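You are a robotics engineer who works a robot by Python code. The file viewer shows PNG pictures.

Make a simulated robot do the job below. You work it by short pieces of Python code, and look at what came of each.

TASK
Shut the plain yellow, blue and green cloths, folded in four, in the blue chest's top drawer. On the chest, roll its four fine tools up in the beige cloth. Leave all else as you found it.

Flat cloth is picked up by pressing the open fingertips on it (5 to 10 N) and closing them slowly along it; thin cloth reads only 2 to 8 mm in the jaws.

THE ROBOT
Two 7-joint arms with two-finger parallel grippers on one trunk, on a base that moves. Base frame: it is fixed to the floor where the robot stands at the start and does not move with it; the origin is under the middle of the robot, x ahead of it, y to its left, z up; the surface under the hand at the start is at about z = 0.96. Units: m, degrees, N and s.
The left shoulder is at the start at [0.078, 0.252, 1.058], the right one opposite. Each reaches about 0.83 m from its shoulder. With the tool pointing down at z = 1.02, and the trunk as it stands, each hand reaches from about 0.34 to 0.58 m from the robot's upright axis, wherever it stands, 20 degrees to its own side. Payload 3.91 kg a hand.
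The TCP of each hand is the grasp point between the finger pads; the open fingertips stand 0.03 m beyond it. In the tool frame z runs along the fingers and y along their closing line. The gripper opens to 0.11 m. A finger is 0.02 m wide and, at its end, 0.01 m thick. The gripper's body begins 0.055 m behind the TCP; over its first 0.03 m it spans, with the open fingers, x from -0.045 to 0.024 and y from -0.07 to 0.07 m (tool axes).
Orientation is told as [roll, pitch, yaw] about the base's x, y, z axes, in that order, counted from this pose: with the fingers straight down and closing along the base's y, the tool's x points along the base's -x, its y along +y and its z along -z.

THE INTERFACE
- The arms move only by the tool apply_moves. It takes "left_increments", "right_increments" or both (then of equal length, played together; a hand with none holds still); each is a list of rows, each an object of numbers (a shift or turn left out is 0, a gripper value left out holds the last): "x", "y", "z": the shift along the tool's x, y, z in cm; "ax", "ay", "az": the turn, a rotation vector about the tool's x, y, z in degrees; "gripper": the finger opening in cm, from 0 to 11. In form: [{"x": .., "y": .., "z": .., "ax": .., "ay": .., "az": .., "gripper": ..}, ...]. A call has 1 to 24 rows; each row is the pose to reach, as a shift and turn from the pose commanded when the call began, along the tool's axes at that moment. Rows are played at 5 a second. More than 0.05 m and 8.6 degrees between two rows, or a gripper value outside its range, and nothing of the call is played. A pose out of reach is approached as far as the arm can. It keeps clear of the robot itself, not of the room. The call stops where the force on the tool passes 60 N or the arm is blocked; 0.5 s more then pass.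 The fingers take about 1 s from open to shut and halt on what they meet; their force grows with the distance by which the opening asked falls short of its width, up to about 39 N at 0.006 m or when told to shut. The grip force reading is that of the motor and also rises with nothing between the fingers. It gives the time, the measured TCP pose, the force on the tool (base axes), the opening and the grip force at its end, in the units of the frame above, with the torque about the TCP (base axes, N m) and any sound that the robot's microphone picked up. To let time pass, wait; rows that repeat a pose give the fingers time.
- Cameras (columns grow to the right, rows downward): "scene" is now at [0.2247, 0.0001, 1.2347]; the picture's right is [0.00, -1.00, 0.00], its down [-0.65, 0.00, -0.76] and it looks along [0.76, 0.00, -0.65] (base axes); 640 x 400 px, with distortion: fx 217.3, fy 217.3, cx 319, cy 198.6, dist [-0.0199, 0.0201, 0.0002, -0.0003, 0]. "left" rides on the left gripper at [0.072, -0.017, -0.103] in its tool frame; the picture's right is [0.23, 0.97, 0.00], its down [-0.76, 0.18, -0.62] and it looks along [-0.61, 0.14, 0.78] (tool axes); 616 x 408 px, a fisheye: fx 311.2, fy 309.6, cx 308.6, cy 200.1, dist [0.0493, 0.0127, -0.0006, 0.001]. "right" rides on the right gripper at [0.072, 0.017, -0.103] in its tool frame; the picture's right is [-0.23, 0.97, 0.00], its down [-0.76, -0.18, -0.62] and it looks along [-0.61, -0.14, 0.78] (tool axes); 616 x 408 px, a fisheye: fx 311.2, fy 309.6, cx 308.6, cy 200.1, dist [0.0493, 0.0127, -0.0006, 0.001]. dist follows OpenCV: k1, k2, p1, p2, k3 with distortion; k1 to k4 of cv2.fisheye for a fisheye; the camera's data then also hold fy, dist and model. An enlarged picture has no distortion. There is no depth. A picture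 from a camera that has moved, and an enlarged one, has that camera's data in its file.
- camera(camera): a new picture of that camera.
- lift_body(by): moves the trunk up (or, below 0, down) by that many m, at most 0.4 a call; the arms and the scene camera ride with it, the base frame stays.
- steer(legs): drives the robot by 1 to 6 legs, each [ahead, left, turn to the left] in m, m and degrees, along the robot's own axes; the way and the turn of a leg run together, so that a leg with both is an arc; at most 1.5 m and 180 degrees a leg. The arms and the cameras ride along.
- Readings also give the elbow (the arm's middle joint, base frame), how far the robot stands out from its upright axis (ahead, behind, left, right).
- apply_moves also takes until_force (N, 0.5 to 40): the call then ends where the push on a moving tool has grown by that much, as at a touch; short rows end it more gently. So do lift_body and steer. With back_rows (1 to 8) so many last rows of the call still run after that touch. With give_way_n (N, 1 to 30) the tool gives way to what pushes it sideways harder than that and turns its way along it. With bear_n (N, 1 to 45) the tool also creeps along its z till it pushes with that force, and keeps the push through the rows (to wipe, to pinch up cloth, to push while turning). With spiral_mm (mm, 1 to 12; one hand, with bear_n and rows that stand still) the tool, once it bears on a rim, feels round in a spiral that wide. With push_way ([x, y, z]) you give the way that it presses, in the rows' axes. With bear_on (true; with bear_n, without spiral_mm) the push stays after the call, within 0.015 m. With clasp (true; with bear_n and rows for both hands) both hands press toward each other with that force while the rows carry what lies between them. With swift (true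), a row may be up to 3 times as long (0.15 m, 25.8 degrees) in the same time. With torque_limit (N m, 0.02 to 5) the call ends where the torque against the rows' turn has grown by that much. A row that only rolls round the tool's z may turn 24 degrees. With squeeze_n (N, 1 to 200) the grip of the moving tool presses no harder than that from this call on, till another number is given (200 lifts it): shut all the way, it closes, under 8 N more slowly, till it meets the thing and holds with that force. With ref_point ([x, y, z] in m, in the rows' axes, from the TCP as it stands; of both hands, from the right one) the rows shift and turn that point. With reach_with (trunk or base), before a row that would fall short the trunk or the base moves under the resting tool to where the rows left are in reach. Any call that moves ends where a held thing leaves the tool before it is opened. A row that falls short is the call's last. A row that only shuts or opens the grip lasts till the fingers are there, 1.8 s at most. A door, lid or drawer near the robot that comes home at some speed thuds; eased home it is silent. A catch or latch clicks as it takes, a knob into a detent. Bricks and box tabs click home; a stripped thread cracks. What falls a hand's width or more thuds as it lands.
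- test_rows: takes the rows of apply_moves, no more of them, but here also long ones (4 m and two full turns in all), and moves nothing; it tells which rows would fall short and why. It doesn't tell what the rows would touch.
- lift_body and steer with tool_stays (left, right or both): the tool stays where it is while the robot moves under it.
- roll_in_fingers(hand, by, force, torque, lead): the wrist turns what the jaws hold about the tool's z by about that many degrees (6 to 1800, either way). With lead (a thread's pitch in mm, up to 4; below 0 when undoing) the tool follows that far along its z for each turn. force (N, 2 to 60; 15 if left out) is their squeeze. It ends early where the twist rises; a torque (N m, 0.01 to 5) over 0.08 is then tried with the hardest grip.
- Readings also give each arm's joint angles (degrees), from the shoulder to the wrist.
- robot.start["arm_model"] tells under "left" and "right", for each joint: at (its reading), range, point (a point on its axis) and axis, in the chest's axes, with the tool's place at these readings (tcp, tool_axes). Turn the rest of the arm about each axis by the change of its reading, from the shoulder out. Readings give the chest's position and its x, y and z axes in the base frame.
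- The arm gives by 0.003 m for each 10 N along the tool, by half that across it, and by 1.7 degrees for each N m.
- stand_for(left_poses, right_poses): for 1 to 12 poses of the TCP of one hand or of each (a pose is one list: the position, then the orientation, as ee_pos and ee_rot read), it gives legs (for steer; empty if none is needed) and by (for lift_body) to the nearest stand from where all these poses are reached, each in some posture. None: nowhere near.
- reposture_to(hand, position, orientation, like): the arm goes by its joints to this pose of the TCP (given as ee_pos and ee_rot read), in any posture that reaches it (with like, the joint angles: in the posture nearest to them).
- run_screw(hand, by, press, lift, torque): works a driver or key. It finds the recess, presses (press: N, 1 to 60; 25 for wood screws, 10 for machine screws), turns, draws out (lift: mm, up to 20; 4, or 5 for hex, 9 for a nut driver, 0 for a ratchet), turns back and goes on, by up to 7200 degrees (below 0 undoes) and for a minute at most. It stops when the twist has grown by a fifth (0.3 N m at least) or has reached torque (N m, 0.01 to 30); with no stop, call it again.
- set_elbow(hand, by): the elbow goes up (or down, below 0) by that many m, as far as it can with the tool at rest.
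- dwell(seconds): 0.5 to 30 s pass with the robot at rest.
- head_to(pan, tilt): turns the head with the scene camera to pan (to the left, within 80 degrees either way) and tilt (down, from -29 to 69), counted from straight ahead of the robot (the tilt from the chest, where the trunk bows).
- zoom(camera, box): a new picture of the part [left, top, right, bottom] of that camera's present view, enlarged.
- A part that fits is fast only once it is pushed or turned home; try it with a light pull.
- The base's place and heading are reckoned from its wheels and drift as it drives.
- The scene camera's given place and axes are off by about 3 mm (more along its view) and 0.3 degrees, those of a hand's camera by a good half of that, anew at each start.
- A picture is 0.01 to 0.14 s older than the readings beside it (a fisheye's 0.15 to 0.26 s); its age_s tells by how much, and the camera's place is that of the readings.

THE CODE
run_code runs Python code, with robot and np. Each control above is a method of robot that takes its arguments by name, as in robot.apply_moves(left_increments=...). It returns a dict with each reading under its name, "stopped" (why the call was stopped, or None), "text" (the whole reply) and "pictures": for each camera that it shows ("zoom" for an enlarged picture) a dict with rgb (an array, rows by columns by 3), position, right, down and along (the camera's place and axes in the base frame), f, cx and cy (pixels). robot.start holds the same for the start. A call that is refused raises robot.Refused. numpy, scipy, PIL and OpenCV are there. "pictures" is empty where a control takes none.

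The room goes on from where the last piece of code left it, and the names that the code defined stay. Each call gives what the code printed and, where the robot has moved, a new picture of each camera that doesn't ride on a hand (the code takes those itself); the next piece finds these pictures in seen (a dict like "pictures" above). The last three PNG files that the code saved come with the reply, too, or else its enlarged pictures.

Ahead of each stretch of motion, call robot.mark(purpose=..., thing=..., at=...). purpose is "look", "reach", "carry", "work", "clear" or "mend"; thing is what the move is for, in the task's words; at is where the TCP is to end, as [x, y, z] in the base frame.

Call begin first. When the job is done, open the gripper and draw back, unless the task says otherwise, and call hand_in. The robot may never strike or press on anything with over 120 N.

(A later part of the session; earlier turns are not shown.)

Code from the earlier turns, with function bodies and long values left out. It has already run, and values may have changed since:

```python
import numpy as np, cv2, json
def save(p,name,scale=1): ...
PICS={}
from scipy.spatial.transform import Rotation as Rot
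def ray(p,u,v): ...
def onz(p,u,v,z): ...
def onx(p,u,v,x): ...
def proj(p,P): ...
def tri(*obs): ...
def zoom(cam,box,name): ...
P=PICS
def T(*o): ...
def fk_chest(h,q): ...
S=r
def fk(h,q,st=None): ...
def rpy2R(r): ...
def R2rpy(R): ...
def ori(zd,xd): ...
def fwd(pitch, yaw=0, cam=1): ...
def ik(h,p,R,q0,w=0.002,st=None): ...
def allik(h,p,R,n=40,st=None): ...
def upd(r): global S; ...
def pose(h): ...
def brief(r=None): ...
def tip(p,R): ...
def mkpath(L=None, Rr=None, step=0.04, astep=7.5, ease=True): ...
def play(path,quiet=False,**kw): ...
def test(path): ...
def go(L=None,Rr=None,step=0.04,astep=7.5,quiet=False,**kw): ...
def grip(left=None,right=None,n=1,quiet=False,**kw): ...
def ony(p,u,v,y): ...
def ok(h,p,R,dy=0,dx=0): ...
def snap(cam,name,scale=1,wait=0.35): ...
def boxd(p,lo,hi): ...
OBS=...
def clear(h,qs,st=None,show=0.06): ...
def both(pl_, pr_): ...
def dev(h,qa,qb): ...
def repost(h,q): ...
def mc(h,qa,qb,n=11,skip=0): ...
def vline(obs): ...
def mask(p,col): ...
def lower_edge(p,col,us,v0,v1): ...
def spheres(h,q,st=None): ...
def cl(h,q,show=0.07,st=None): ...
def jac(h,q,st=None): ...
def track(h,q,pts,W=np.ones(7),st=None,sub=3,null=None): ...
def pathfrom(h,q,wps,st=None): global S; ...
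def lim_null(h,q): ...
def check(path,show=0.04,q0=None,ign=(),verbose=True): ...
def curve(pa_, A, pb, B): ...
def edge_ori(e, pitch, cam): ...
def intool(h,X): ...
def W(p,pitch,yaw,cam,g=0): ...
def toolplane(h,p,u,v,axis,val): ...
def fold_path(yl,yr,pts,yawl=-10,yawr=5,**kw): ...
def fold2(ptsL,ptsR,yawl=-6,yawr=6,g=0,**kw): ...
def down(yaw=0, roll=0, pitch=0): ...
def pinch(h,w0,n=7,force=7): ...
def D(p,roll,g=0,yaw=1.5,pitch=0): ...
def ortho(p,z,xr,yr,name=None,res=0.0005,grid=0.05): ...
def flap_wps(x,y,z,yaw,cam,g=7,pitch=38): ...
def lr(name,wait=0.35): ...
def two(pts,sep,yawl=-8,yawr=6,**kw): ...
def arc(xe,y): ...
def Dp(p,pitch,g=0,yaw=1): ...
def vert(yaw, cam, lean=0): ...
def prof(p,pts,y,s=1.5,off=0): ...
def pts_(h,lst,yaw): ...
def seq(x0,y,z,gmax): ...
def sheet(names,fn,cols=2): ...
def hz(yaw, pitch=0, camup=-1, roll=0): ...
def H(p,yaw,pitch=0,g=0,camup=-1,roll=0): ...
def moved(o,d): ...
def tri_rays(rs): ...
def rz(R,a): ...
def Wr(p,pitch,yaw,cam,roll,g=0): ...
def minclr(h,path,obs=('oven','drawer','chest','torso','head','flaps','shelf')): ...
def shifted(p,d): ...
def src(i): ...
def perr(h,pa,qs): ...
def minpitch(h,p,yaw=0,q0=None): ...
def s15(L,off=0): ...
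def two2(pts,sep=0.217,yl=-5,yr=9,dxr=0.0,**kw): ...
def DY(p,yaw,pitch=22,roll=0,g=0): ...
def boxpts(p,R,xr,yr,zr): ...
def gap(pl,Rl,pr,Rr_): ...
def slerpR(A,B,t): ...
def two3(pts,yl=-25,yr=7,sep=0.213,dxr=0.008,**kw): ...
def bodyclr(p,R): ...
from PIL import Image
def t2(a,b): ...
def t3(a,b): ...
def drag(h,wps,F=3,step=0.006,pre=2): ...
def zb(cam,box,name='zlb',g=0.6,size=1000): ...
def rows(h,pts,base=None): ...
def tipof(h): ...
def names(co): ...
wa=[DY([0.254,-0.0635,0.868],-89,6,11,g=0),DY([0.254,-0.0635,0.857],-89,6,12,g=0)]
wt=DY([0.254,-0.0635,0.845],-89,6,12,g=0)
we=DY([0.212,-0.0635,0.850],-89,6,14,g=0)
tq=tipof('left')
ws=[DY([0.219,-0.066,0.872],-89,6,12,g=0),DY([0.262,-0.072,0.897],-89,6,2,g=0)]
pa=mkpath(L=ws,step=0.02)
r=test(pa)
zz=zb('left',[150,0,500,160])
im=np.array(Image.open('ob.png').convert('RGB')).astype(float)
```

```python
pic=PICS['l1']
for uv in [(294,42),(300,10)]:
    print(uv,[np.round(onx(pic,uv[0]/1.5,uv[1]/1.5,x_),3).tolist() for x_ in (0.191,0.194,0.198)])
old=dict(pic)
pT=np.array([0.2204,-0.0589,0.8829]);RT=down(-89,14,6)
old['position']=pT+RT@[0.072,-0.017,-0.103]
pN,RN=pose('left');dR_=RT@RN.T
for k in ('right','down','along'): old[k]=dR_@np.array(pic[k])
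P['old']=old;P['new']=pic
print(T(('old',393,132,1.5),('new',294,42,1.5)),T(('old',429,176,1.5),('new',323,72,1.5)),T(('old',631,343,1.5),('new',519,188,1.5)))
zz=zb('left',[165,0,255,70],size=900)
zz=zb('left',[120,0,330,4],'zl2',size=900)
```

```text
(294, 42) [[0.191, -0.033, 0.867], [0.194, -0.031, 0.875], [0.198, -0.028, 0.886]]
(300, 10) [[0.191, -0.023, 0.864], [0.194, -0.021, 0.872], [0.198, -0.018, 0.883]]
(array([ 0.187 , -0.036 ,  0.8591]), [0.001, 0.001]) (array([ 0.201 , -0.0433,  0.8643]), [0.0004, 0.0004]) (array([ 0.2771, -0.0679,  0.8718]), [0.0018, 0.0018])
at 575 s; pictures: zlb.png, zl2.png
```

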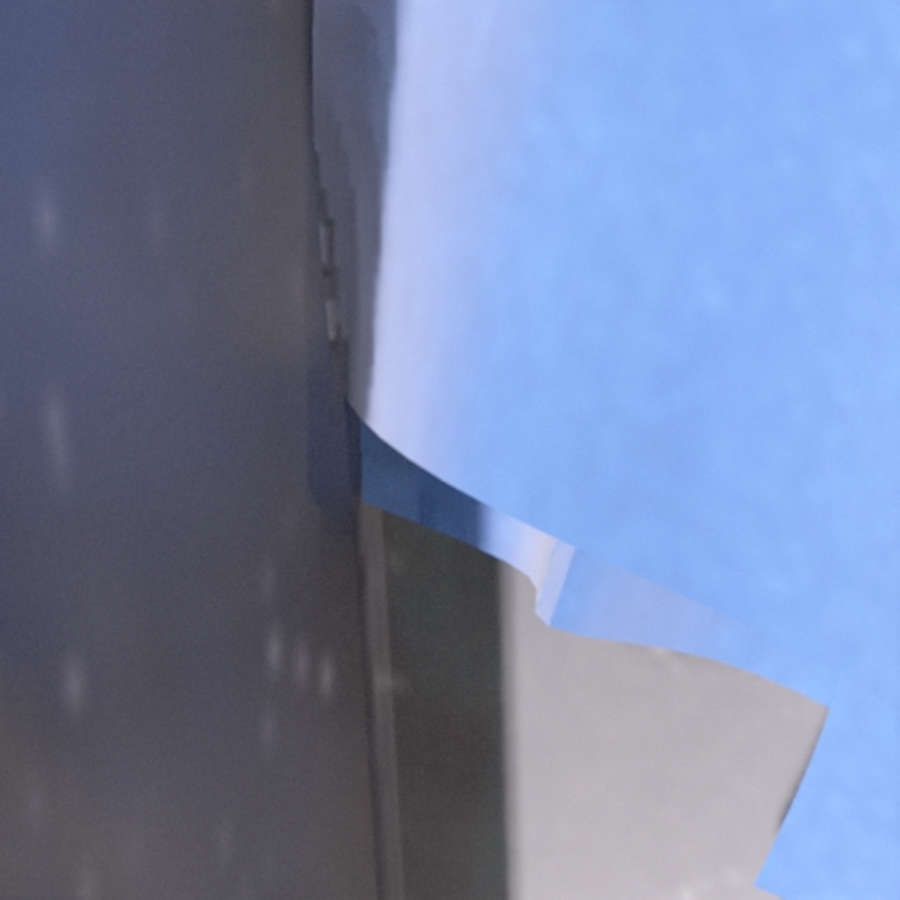

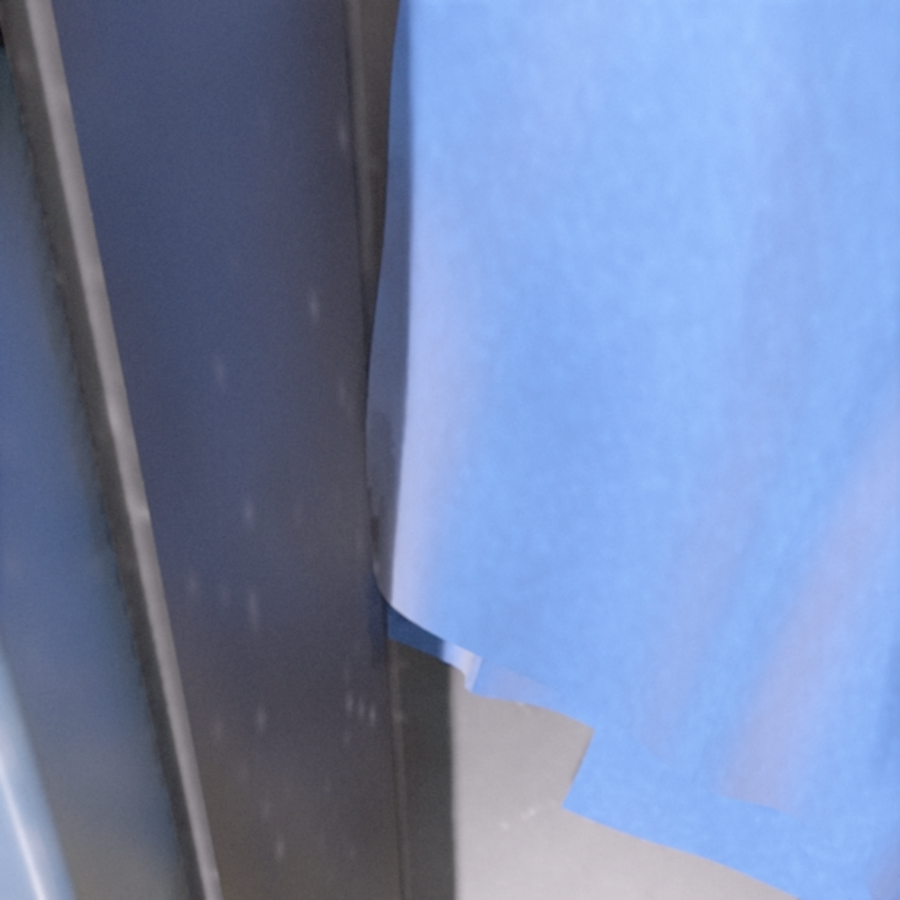

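```python
way=[DY([0.268,-0.074,0.95],-89,6,-2,g=0),DY([0.31,-0.08,1.01],-89,7,-16,g=0),W([0.43,-0.06,1.05],-46,-18,1,0),W([0.487,0.015,1.07],-14,-19,1,0),W([0.44,0.115,1.095],12,-26,1,0),W([0.29,0.225,1.10],22,-30,1,0),W([0.125,0.24,1.02],12,-30,1,0),W([0.098,0.175,0.94],0,-30,1,0),W([0.103,0.15,0.914],0,-30,1,0)]
pa=mkpath(L=way,step=0.04,astep=7.5)
w_,Q=check(pa,show=0.05); r=test(pa)
qs=track('left',S['left_joint angles'],pa['left'],sub=2,null=lim_null)
for i_,(q,p_) in enumerate(zip(qs,pa['left'])):
    c=min((round(float(boxd(c_,*OBS[k])-r_),3),k,nm) for nm,c_,r_ in spheres('left',q) for k in ('drawer','chest','torso') if not (k=='torso' and nm=='upper'))
    if i_%2==0: print(q.round(),(p_[0]+0.03*p_[1][:,2]).round(3),c)
```

```text
left 30 rows; end q [  31.   63. -137.  122. -111.  -91.   30.] elbow [0.053 0.468 1.094] err 0.0017 min|j6| 61.0 max j4 137.0 {'chest': (0.022, 'body', 16), 'drawer': (0.049, 'body', 23), 'torso': (0.043, 'fing', 29)}
30 rows: every row is in reach
[ 81.  18. -98. 121.  69. -81.  16.] [ 0.263 -0.073  0.918] (-0.015, 'drawer', 'fing')
[ 89.  16. -93. 126.  68. -88.  21.] [ 0.29  -0.078  0.991] (0.055, 'drawer', 'fing')
[ 95.  17. -94. 127.  60. -88.  16.] [ 0.342 -0.078  1.025] (0.055, 'chest', 'fing')
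[ 98.  21. -98. 126.  49. -84.   6.] [ 0.401 -0.068  1.043] (0.07, 'chest', 'fing')
[  98.   26. -102.  127.   32.  -79.    3.] [ 0.443 -0.053  1.053] (0.078, 'chest', 'fing')
[  94.   34. -107.  129.   10.  -74.    7.] [ 0.475 -0.02   1.062] (0.064, 'chest', 'body')
[  89.   43. -111.  130.  -15.  -69.   13.] [0.487 0.022 1.072] (0.044, 'chest', 'body')
[  83.   56. -114.  132.  -45.  -62.   24.] [0.465 0.077 1.087] (0.032, 'chest', 'body')
[  78.   68. -116.  132.  -72.  -61.   40.] [0.427 0.132 1.096] (0.022, 'chest', 'body')
[  75.   82. -121.  134.  -93.  -63.   53.] [0.366 0.188 1.098] (0.05, 'chest', 'body')
[  70.   92. -127.  135. -111.  -70.   63.] [0.295 0.224 1.1  ] (0.055, 'drawer', 'body')
[  63.   99. -134.  137. -123.  -75.   63.] [0.218 0.234 1.082] (0.05, 'drawer', 'body')
[  54.   94. -144.  131. -129.  -87.   55.] [0.144 0.239 1.04 ] (0.063, 'drawer', 'body')
[  43.   82. -145.  126. -125.  -92.   44.] [0.109 0.222 0.989] (0.046, 'drawer', 'fing')
[  33.   66. -139.  123. -113.  -92.   31.] [0.1   0.162 0.926] (0.026, 'drawer', 'fing')
at 575 s; pictures: scene
```

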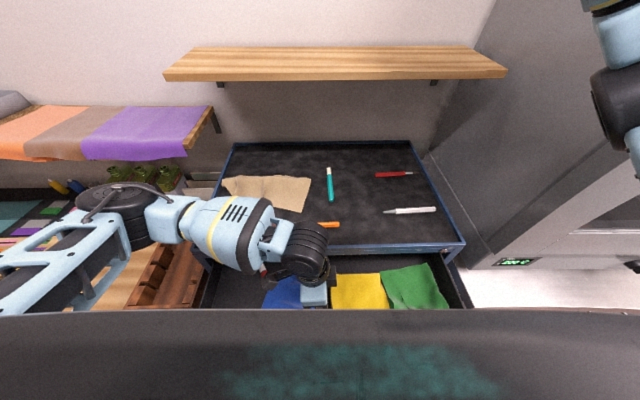

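```python
way[3]=W([0.492,0.015,1.075],-14,-19,1,0);way[4]=W([0.448,0.115,1.105],12,-26,1,0);way[5]=W([0.29,0.228,1.10],22,-30,1,0)
pa=mkpath(L=way,step=0.04,astep=7.5)
w_,Q=check(pa,show=0.05); r=test(pa)
assert 'every row' in r['text'] and w_>0.02
robot.mark(purpose='reach',thing="the top drawer's handle",at=list(way[-1][0]))
play(pa)
snap('left','l1',1.5); zb('scene',[190,240,480,320],'zsb',size=1300)
```

```text
left 30 rows; end q [  31.   63. -137.  122. -111.  -91.   30.] elbow [0.053 0.468 1.094] err 0.0 min|j6| 59.0 max j4 136.0 {'chest': (0.031, 'body', 16), 'drawer': (0.048, 'body', 23), 'torso': (0.043, 'fing', 29)}
30 rows: every row is in reach
t 581.4 stopped: None base [0.0012, -0.0698, -0.0] chest [-0.0161, -0.0709, 1.2618] out [0.65, 0.28, 0.62, 0.43]
  L [0.0772 0.1639 0.9141] tip [0.1033 0.149  0.9141] z [ 0.87 -0.5  -0.  ] x [ 0.5   0.87 -0.  ] w 0.0 gf 30.4 F [1.1, -3.6, 1.1]
     q [17.7, 67.0, -119.8, 121.6, -113.9, -84.4, 33.2] elb [0.0171, 0.4771, 1.1052]
  R [ 0.6171 -0.2434  1.4992] tip [ 0.6452 -0.2448  1.4889] z [ 0.94 -0.05 -0.34] x [-0.05 -1.    0.  ] w 0.0409 gf 0.0 F [1.7, -1.2, -2.3]
     q [110.6, 20.4, -52.4, 76.8, 36.0, -87.5, -48.7] elb [0.3111, -0.4172, 1.351]
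  ! left joints allow a turn about the tool's z of: [210.0, -140.0]
  ! stops so far: 1
at 581 s; pictures: scene, l1.png, zsb.png
```

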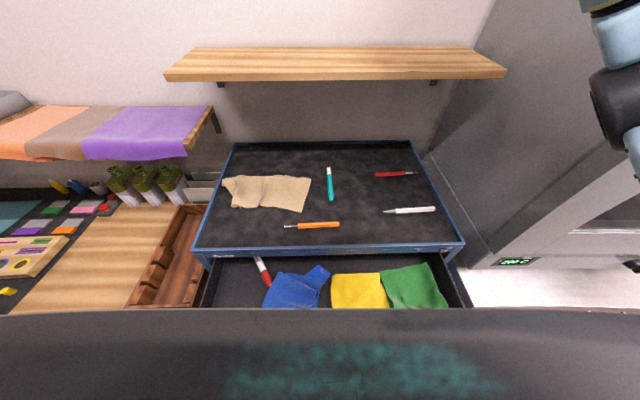

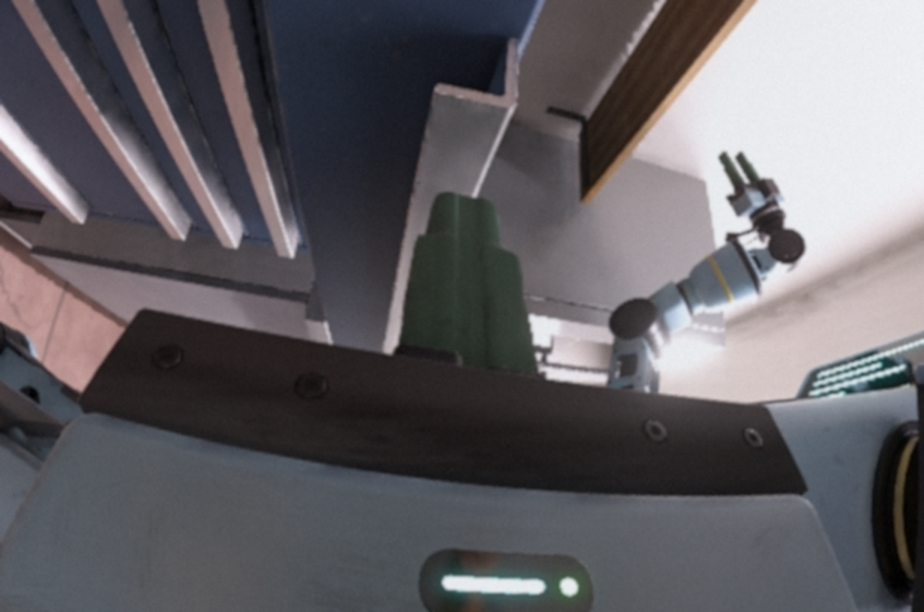

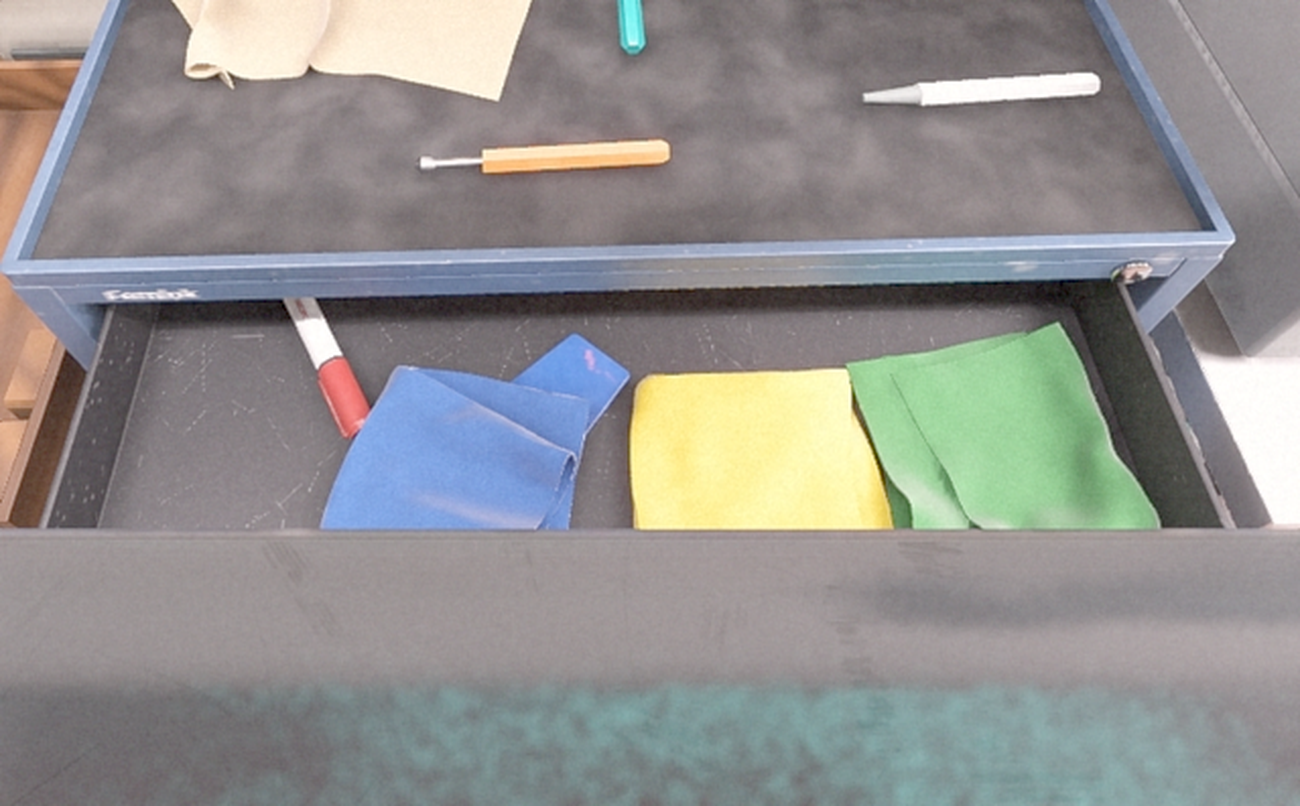

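```python
ws=[W([0.122,0.15,0.9125],0,-30,1,0),W([0.282,0.154,0.9125],0,-30,1,0)]
we=W([0.318,0.155,0.9125],0,-30,1,0)
pa=mkpath(L=ws,step=[0.009,0.02]); r=test(mkpath(L=ws+[we],step=0.03)); assert 'every row' in r['text']
robot.mark(purpose='work',thing='the top drawer',at=[0.275,0.17,0.9125])
play(pa)
r=play(mkpath(L=[we],step=0.005,ease=False),until_force=12)
snap('left','l1',1.5); zb('scene',[180,220,480,300],'zsb',size=1300)
```

```text
9 rows: every row is in reach
t 584.2 stopped: None base [0.0012, -0.0698, -0.0] chest [-0.0162, -0.0709, 1.2618] out [0.65, 0.28, 0.62, 0.43]
  L [0.2556 0.1684 0.913 ] tip [0.2816 0.1534 0.9129] z [ 0.87 -0.5  -0.  ] x [ 0.5   0.87 -0.  ] w 0.0 gf 30.9 F [0.4, -3.9, 0.8]
     q [36.7, 69.4, -107.8, 121.4, -96.7, -64.1, 44.5] elb [0.0671, 0.4819, 1.1291]
  R [ 0.617  -0.2434  1.4993] tip [ 0.6451 -0.2448  1.489 ] z [ 0.94 -0.05 -0.34] x [-0.05 -1.    0.  ] w 0.0409 gf 0.0 F [1.6, -1.6, -2.2]
     q [110.6, 20.4, -52.4, 76.8, 36.0, -87.5, -48.7] elb [0.3111, -0.4172, 1.351]
  ! left joints allow a turn about the tool's z of: [210.0, -120.0]
  ! stops so far: 1
ENDED EARLY stopped in row 8 (left hand): the force on the tool changed by as much as was asked; the commanded pose now lies on the row's line, as far along as the tool got 0.016268487256589085
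t 586.2 stopped: stopped in row 8 (left hand): the force on the tool changed by as much as was asked; the commanded pose now lies on the row's line, as far along as the tool got base [0.0013, -0.0698, -0.0] chest [-0.0168, -0.0711, 1.2617] out [0.65, 0.28, 0.62, 0.43]
  L [0.2758 0.1688 0.9129] tip [0.3017 0.1537 0.9128] z [ 0.86 -0.5  -0.  ] x [ 0.5   0.86 -0.  ] w 0.0 gf 30.8 F [-2.7, -3.2, 1.5]
     q [38.2, 69.0, -105.9, 120.1, -95.3, -61.5, 46.1] elb [0.072, 0.481, 1.1291]
  R [ 0.6163 -0.2437  1.4997] tip [ 0.6444 -0.2451  1.4894] z [ 0.94 -0.05 -0.34] x [-0.05 -1.    0.  ] w 0.0409 gf 0.1 F [1.5, -0.8, -2.4]
     q [110.6, 20.4, -52.4, 76.8, 36.0, -87.5, -48.7] elb [0.3111, -0.4172, 1.351]
  ! left joints allow a turn about the tool's z of: [210.0, -120.0]
  ! heard: click
  ! stops so far: 1
  ! stopped in row 8 (left hand): the force on the tool changed by as much as was asked; the commanded pose now lies on the row's line, as far along as the tool got
at 586 s; pictures: scene, l1.png, zsb.png
```

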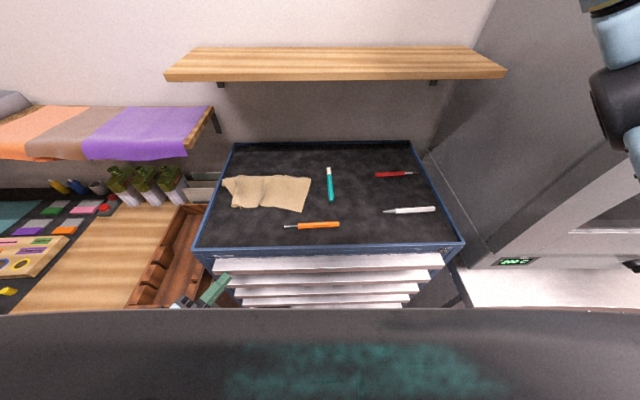

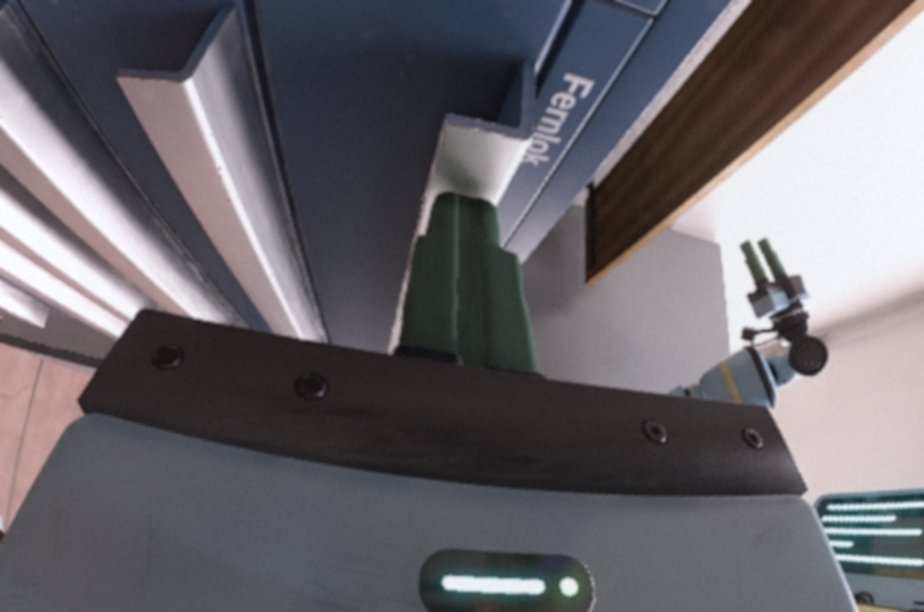

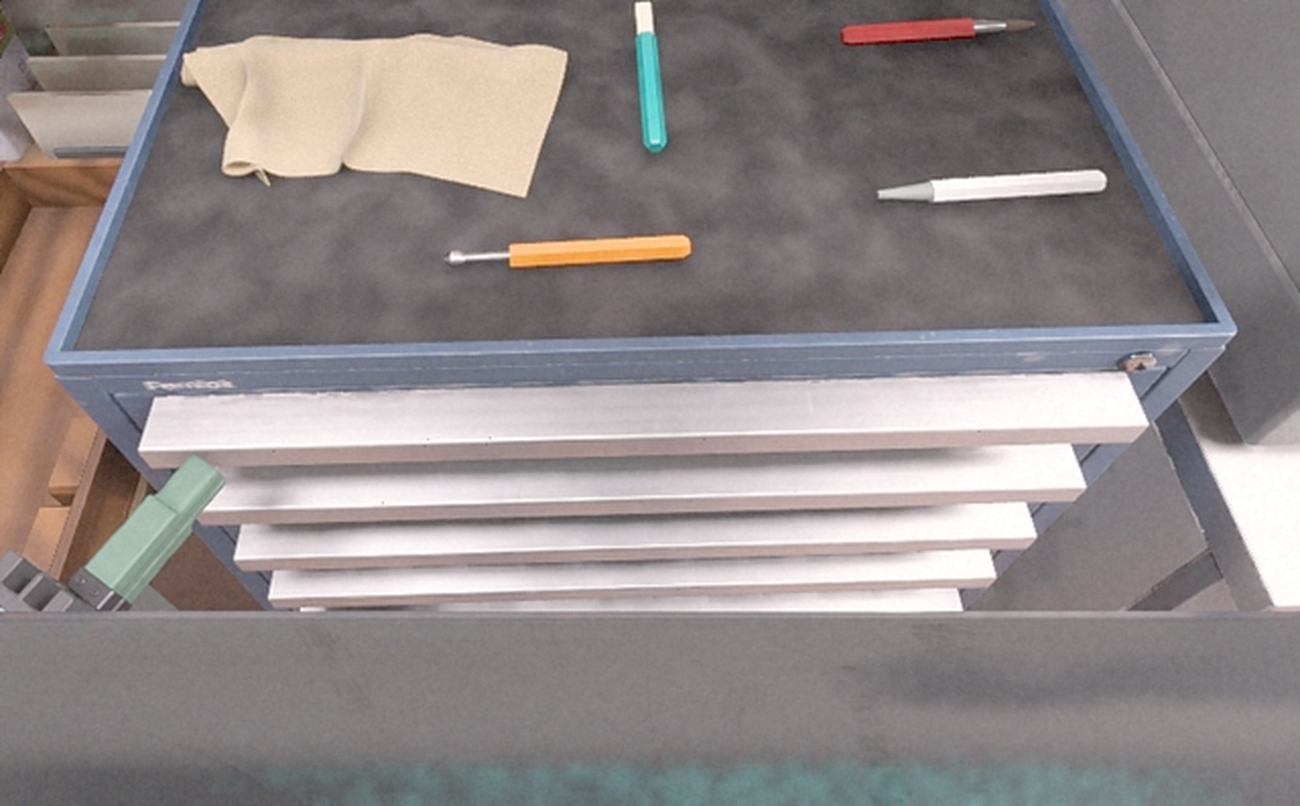

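```python
pic=PICS['l1']
for y_ in (0.18,0.19):
    print(y_,[np.round(ony(pic,u/1.5,v/1.5,y_),4).tolist() for u,v in [(443,122),(530,138),(118,78),(187,84),(527,62),(233,10)]])
OBS['drawer']=([0.307,-0.38,0.3],[0.36,0.19,0.93])
zz=zb('scene',[210,160,325,222],'zsb',g=1.3,size=1400)
ortho(zz,0.96,(0.42,0.68),(-0.08,0.27),'ob',res=0.0003,grid=0.02)
```

```text
0.18 [[0.3189, 0.18, 0.8989], [0.3206, 0.18, 0.9255], [0.3181, 0.18, 0.7925], [0.3181, 0.18, 0.8186], [0.3563, 0.18, 0.9231], [0.3564, 0.18, 0.8181]]
0.19 [[0.3096, 0.19, 0.8986], [0.3111, 0.19, 0.9226], [0.3088, 0.19, 0.8024], [0.3089, 0.19, 0.8261], [0.3434, 0.19, 0.9204], [0.3435, 0.19, 0.8256]]
at 586 s; pictures: zsb.png, ob.png
```

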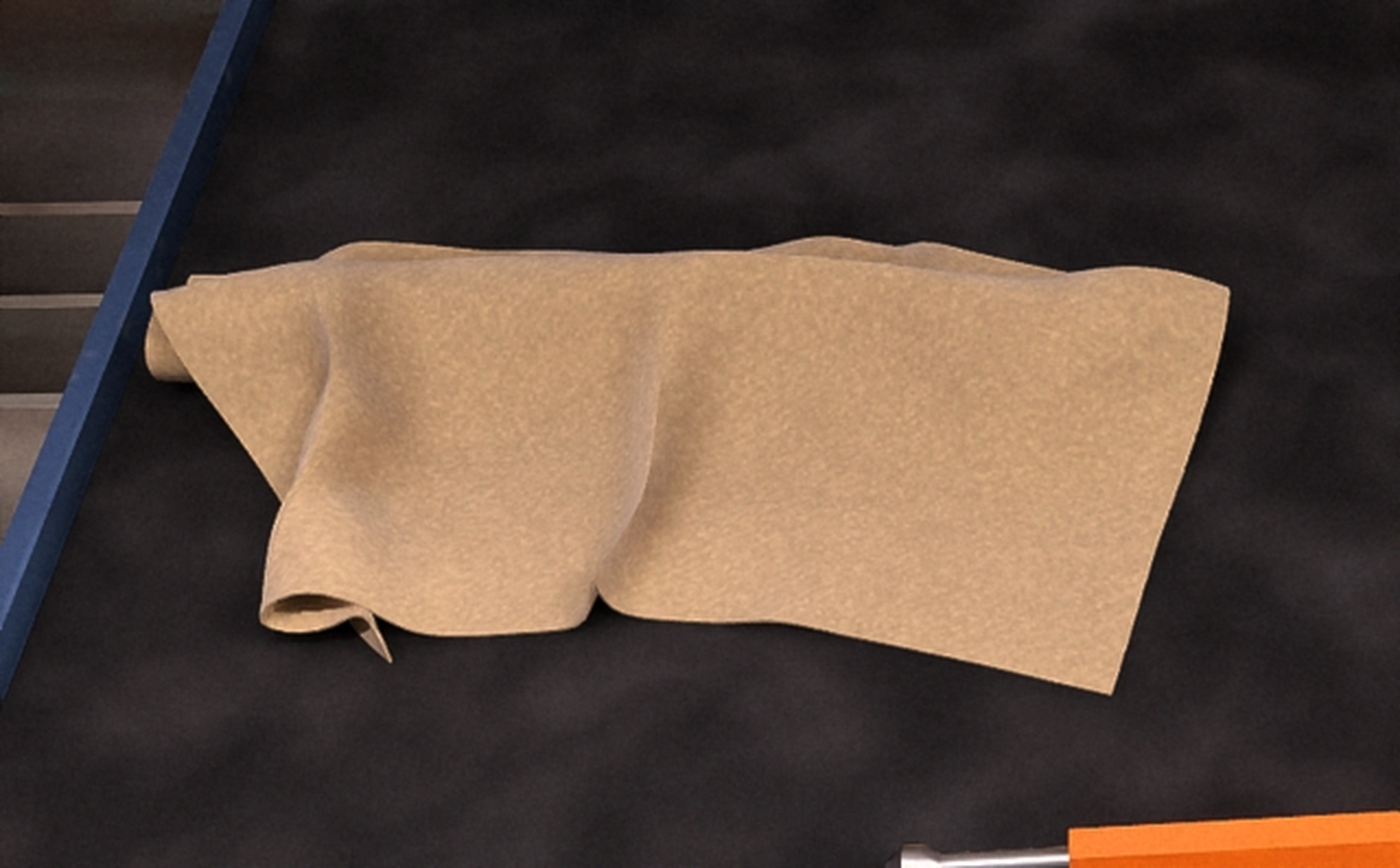

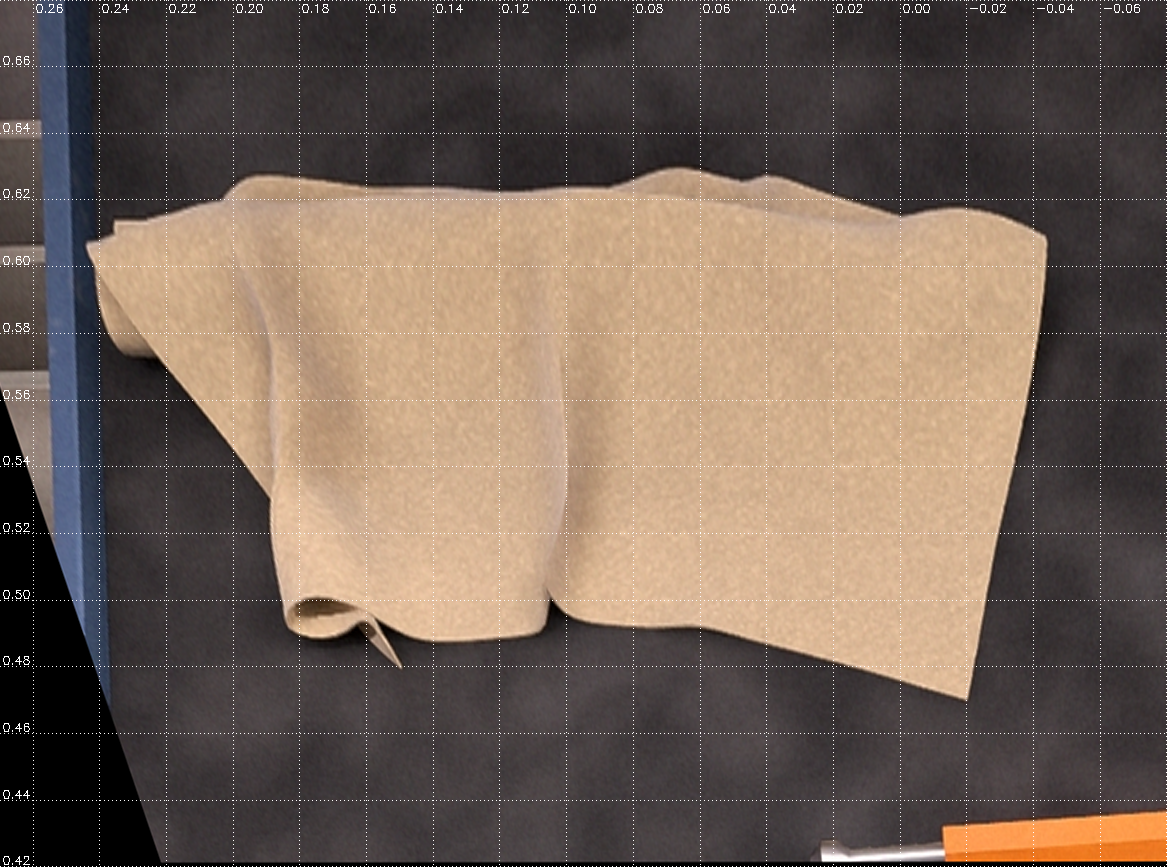

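```python
def V(p,yaw,cam,lean=0,g=0,pitch=-90):
    R=fwd(pitch,yaw,cam)@Rot.from_euler('y',-lean,degrees=True).as_matrix(); return (tip(p,R),R,g)
wl=[W([0.272,0.168,0.93],2,-30,1,0),W([0.315,0.185,1.04],10,-30,1,1),W([0.44,0.165,1.085],-3,-30,1,2),W([0.497,0.16,1.07],-36,-24,1,3),V([0.485,0.16,1.02],-8,1,0,3.6,pitch=-85)]
wr=[W([0.60,-0.235,1.475],-20,-2,-1,4),W([0.545,-0.20,1.38],-20,2,-1,4),W([0.535,-0.13,1.24],-30,8,-1,4),W([0.515,-0.05,1.11],-58,4,-1,3.6),V([0.4996,-0.008,1.01],-10,-1,8,3.6)]
pa=mkpath(wl,wr,step=0.04)
w_,Q=check(pa,show=0.06); r=test(pa)
```

```text
left 21 rows; end q [ 107.   43. -107.   98.   92.  -75.  -44.] elbow [0.263 0.388 1.295] err 0.0 min|j6| 29.0 max j4 137.0 {'chest': (0.039, 'body', 7)}
right 21 rows; end q [  75.   -4.  -58.   66.   57. -101.  -22.] elbow [ 0.314 -0.276  1.148] err 0.0 min|j6| 91.0 max j4 116.0 {'oven': (0.005, 'upper', 4), 'shelf': (0.055, 'wrist', 20), 'flaps': (0.055, 'wrist', 20)}
21 rows: every row is in reach
at 586 s; pictures: scene
```

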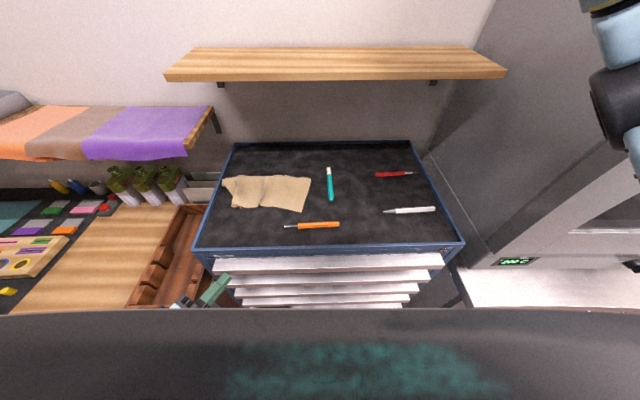

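```python
wr=[W([0.625,-0.17,1.48],-20,-1,-1,4),W([0.56,-0.09,1.39],-22,2,-1,4),W([0.535,-0.05,1.24],-32,6,-1,4),W([0.515,-0.025,1.11],-58,2,-1,3.6),V([0.4996,-0.008,1.01],-10,-1,8,3.6)]
pa=mkpath(wl,wr,step=0.04)
w_,Q=check(pa,show=0.07); r=test(pa)
qs=track('right',S['right_joint angles'],pa['right'],sub=2,null=lim_null)
print([fk('right',q)[2][3].round(2).tolist() for q in qs[::2]]); print(qs[:,5].round())
```

```text
left 22 rows; end q [ 107.   43. -107.   98.   92.  -76.  -44.] elbow [0.263 0.388 1.295] err 0.0 min|j6| 29.0 max j4 137.0 {'chest': (0.039, 'body', 8), 'drawer': (0.062, 'body', 6)}
right 22 rows; end q [  75.   -4.  -58.   66.   57. -101.  -22.] elbow [ 0.314 -0.276  1.147] err 0.0 min|j6| 88.0 max j4 104.0 {'oven': (0.051, 'upper', 0), 'shelf': (0.055, 'wrist', 21), 'flaps': (0.055, 'wrist', 21)}
22 rows: every row is in reach
[[0.31, -0.4, 1.35], [0.32, -0.37, 1.35], [0.33, -0.36, 1.32], [0.33, -0.35, 1.29], [0.34, -0.35, 1.25], [0.33, -0.34, 1.22], [0.33, -0.32, 1.2], [0.33, -0.31, 1.18], [0.32, -0.3, 1.16], [0.32, -0.29, 1.15], [0.31, -0.28, 1.15]]
[ -88.  -90.  -92.  -96.  -99. -100. -101. -102. -101. -101. -102. -103.
 -103. -104. -104. -103. -102. -102. -101. -101. -101. -101.]
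at 586 s; pictures: scene
```

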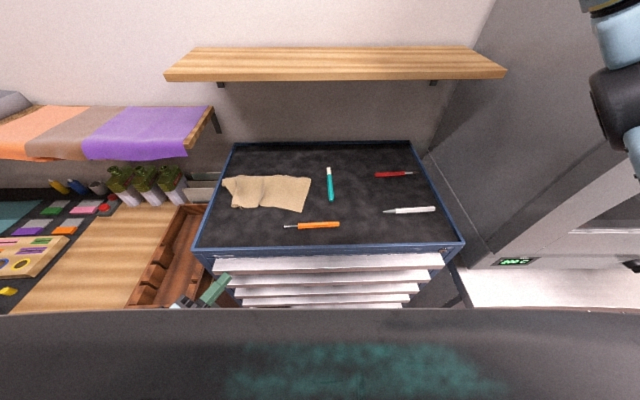

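```python
assert 'every row' in r['text'] and w_>0.03
snap('scene','sb0',1); zoom('scene',[215,185,265,220],'zsb0')
robot.mark(purpose='reach',thing='the beige cloth',at=list(wl[-1][0]))
play(pa)
lr('b1')
zb('left',[200,0,480,200],'zlb',g=1.1); 
```

```text
t 591.0 stopped: None base [0.0012, -0.0698, -0.0] chest [-0.0156, -0.0714, 1.2613] out [0.55, 0.28, 0.53, 0.31]
  L [0.4834 0.1608 1.0497] tip [0.4862 0.1605 1.0198] z [ 0.09 -0.01 -1.  ] x [0.13 0.99 0.  ] w 0.0363 gf 0.1 F [0.2, -0.5, 0.0]
     q [109.7, 42.8, -110.5, 98.8, 93.2, -73.3, -43.1] elb [0.264, 0.3861, 1.3049]
  R [ 0.499  -0.0115  1.0398] tip [ 0.4998 -0.0074  1.0101] z [ 0.03  0.14 -0.99] x [-0.17 -0.98 -0.14] w 0.0381 gf 0.1 F [0.0, 0.4, -0.2]
     q [73.4, -4.7, -55.4, 66.6, 54.4, -102.6, -22.4] elb [0.3129, -0.2709, 1.1412]
  ! left joints allow a turn about the tool's z of: [120.0, -210.0]
  ! right joints allow a turn about the tool's z of: [160.0, -150.0]
  ! stops so far: 1
at 591 s; pictures: scene, zsb0.png, lrb1.png, zlb.png
```

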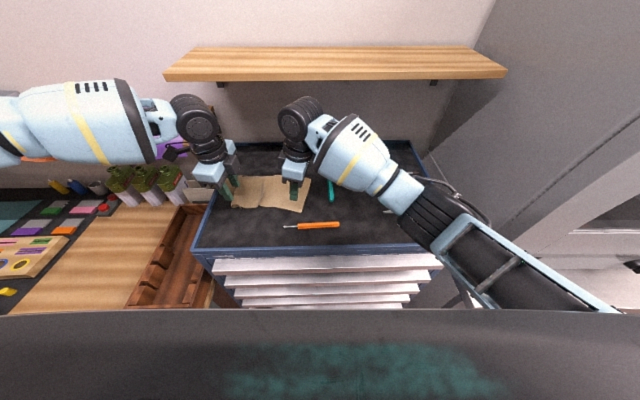

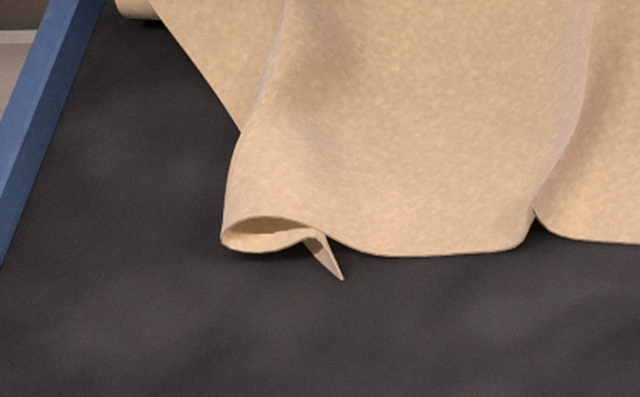

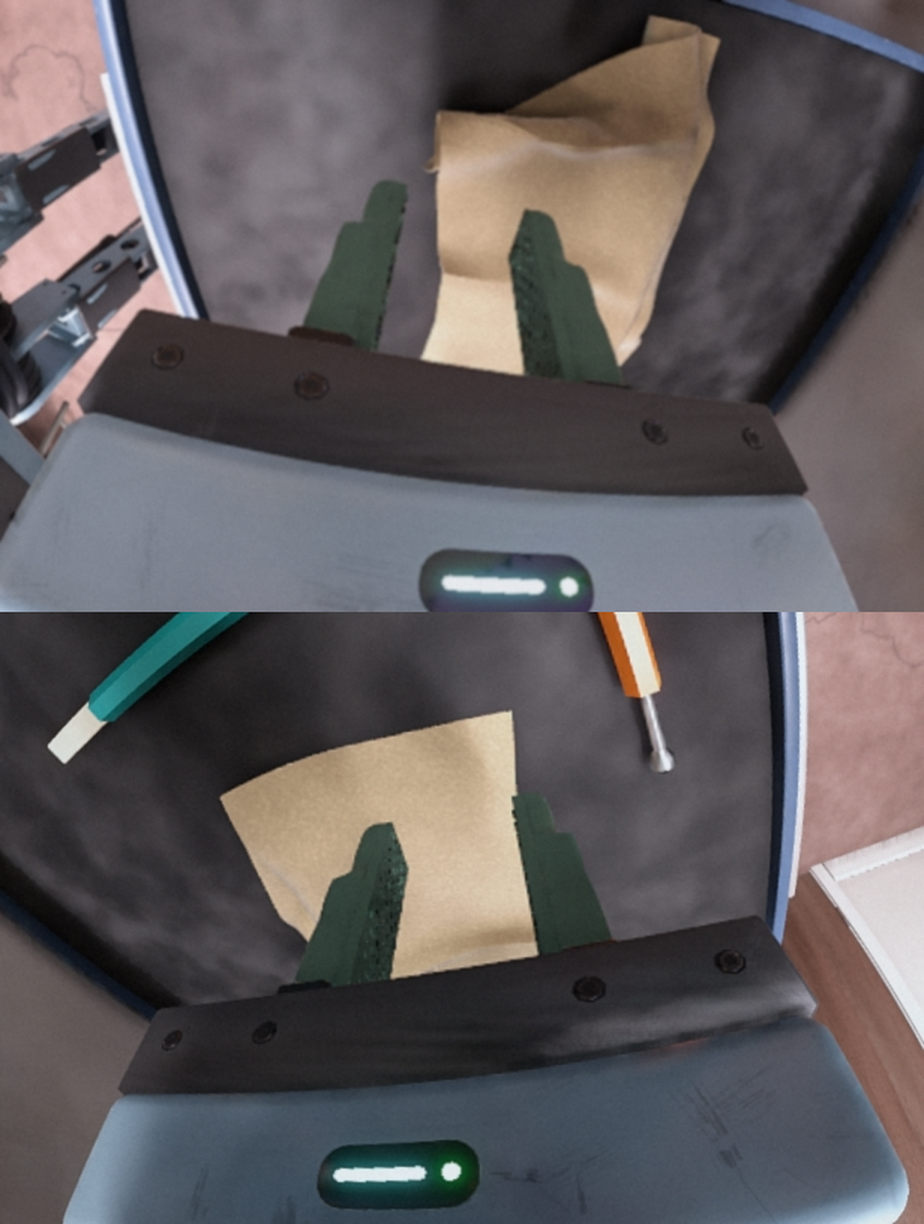

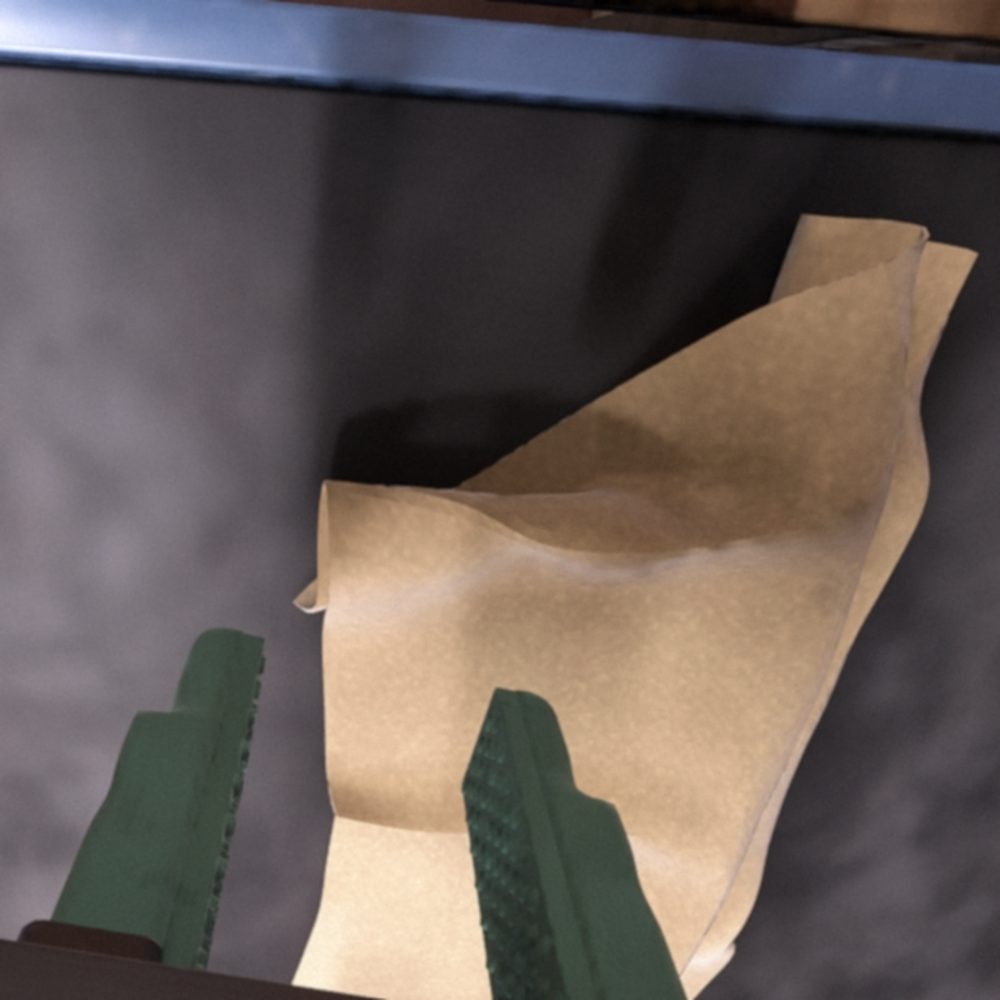

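```python
P['zsb0']=PICS['zsb0']
sc=1000/616
for nm,a,b in [('tip',(343,280),(294,602)),('loop',(221,238),(326,481)),('ruck',(533,212),(335,817)),('kink',(318,231),(322,608)),('edge meets',(241,132),(470,484))]:
    print(nm,T(('zsb0',a[0],a[1],1),('zlb',b[0],b[1],sc)))
print('R corner',onz(P['rb1'],512/1.5,(711-612)/1.5,0.961), 'right far',onz(P['rb1'],221/1.5,(798-612)/1.5,0.97), 'edge',onz(P['rb1'],520/1.5,(850-612)/1.5,0.961),onz(P['rb1'],400/1.5,(731-612)/1.5,0.961))
print('orange', [onz(P['rb1'],u/1.5,(v-612)/1.5,0.965).round(4).tolist() for u,v in [(624,692),(660,690),(598,613),(643,613),(662,772)]])
```

```text
tip (array([0.4768, 0.1515, 0.9592]), [0.0036, 0.0036])
loop (array([0.4816, 0.1806, 0.97  ]), [0.0037, 0.0037])
ruck (array([0.4884, 0.1025, 0.9718]), [0.0033, 0.0033])
kink (array([0.4823, 0.1558, 0.9717]), [0.0037, 0.0037])
edge meets (array([0.51  , 0.1824, 0.9759]), [0.0056, 0.0056])
R corner [ 0.4715 -0.0213  0.961 ] right far [ 0.5938 -0.0433  0.97  ] edge [0.4911 0.0453 0.961 ] [ 0.5141 -0.0311  0.961 ]
orange [[0.429, -0.0155, 0.965], [0.415, -0.0118, 0.965], [0.4309, -0.0475, 0.965], [0.4153, -0.0427, 0.965], [0.4202, 0.0253, 0.965]]
at 591 s; pictures: none, as the robot has not moved
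```

```python
w1=V([0.5015,-0.008,0.972],-14,-1,4,3.6); w2=V([0.5015,-0.008,0.952],-14,-1,4,3.6)
pa=mkpath(Rr=[w1,w2],step=0.02); check(pa,show=0.05); r=test(pa); assert 'every row' in r['text']
robot.mark(purpose='reach',thing='the beige cloth',at=list(V([0.5015,-0.008,0.961],-14,-1,4)[0]))
play(mkpath(Rr=[w1],step=0.02),quiet=True)
play(mkpath(Rr=[w2],step=0.005,ease=False),until_force=3)
robot.mark(purpose='work',thing='the beige cloth',at=S['right_ee_pos'])
pinch('right',3.6,5,7.5)
lr('b2')
```

```text
right 4 rows; end q [ 71.  -7. -59.  60.  51. -98. -21.] elbow [ 0.304 -0.259  1.126] err 0.0 min|j6| 98.0 max j4 65.0 {}
4 rows: every row is in reach
ENDED EARLY stopped in row 4 (right hand): the force on the tool changed by as much as was asked; the commanded pose now lies on the row's line, as far along as the tool got 0.009191613106365334
t 593.2 stopped: stopped in row 4 (right hand): the force on the tool changed by as much as was asked; the commanded pose now lies on the row's line, as far along as the tool got base [0.0012, -0.0698, -0.0] chest [-0.0156, -0.0714, 1.2612] out [0.56, 0.28, 0.53, 0.31]
  L [0.4833 0.1608 1.0496] tip [0.4861 0.1605 1.0197] z [ 0.09 -0.01 -1.  ] x [0.13 0.99 0.  ] w 0.0363 gf 0.0 F [0.3, -0.3, -0.2]
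     q [109.7, 42.7, -110.4, 98.8, 93.2, -73.4, -43.1] elb [0.264, 0.3861, 1.3049]
  R [ 0.5006 -0.0096  0.9911] tip [ 0.5011 -0.0076  0.9612] z [ 0.02  0.07 -1.  ] x [-0.24 -0.97 -0.07] w 0.035 gf 0.1 F [0.2, 0.1, 0.1]
     q [71.2, -6.9, -58.5, 60.6, 50.7, -99.8, -20.7] elb [0.3052, -0.2579, 1.1281]
  ! right joints allow a turn about the tool's z of: [140.0, -150.0]
  ! stops so far: 1
  ! stopped in row 4 (right hand): the force on the tool changed by as much as was asked; the commanded pose now lies on the row's line, as far along as the tool got
t 595.1 stopped: None base [0.0012, -0.0698, -0.0] chest [-0.016, -0.0712, 1.2614] out [0.56, 0.28, 0.53, 0.31]
  L [0.4829 0.1608 1.05  ] tip [0.4857 0.1605 1.0201] z [ 0.09 -0.01 -1.  ] x [0.13 0.99 0.  ] w 0.0363 gf 0.1 F [0.2, -0.3, -0.2]
     q [109.7, 42.8, -110.4, 98.8, 93.2, -73.4, -43.1] elb [0.264, 0.3861, 1.3049]
  R [ 0.5015 -0.0094  0.9909] tip [ 0.5021 -0.0073  0.961 ] z [ 0.02  0.07 -1.  ] x [-0.24 -0.97 -0.07] w 0.0019 gf 26.7 F [0.9, -0.5, 7.9]
     q [71.1, -7.0, -58.4, 60.4, 50.6, -99.4, -20.9] elb [0.305, -0.257, 1.128]
  ! right joints allow a turn about the tool's z of: [140.0, -150.0]
  ! stops so far: 1
at 595 s; pictures: scene, lrb2.png
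```

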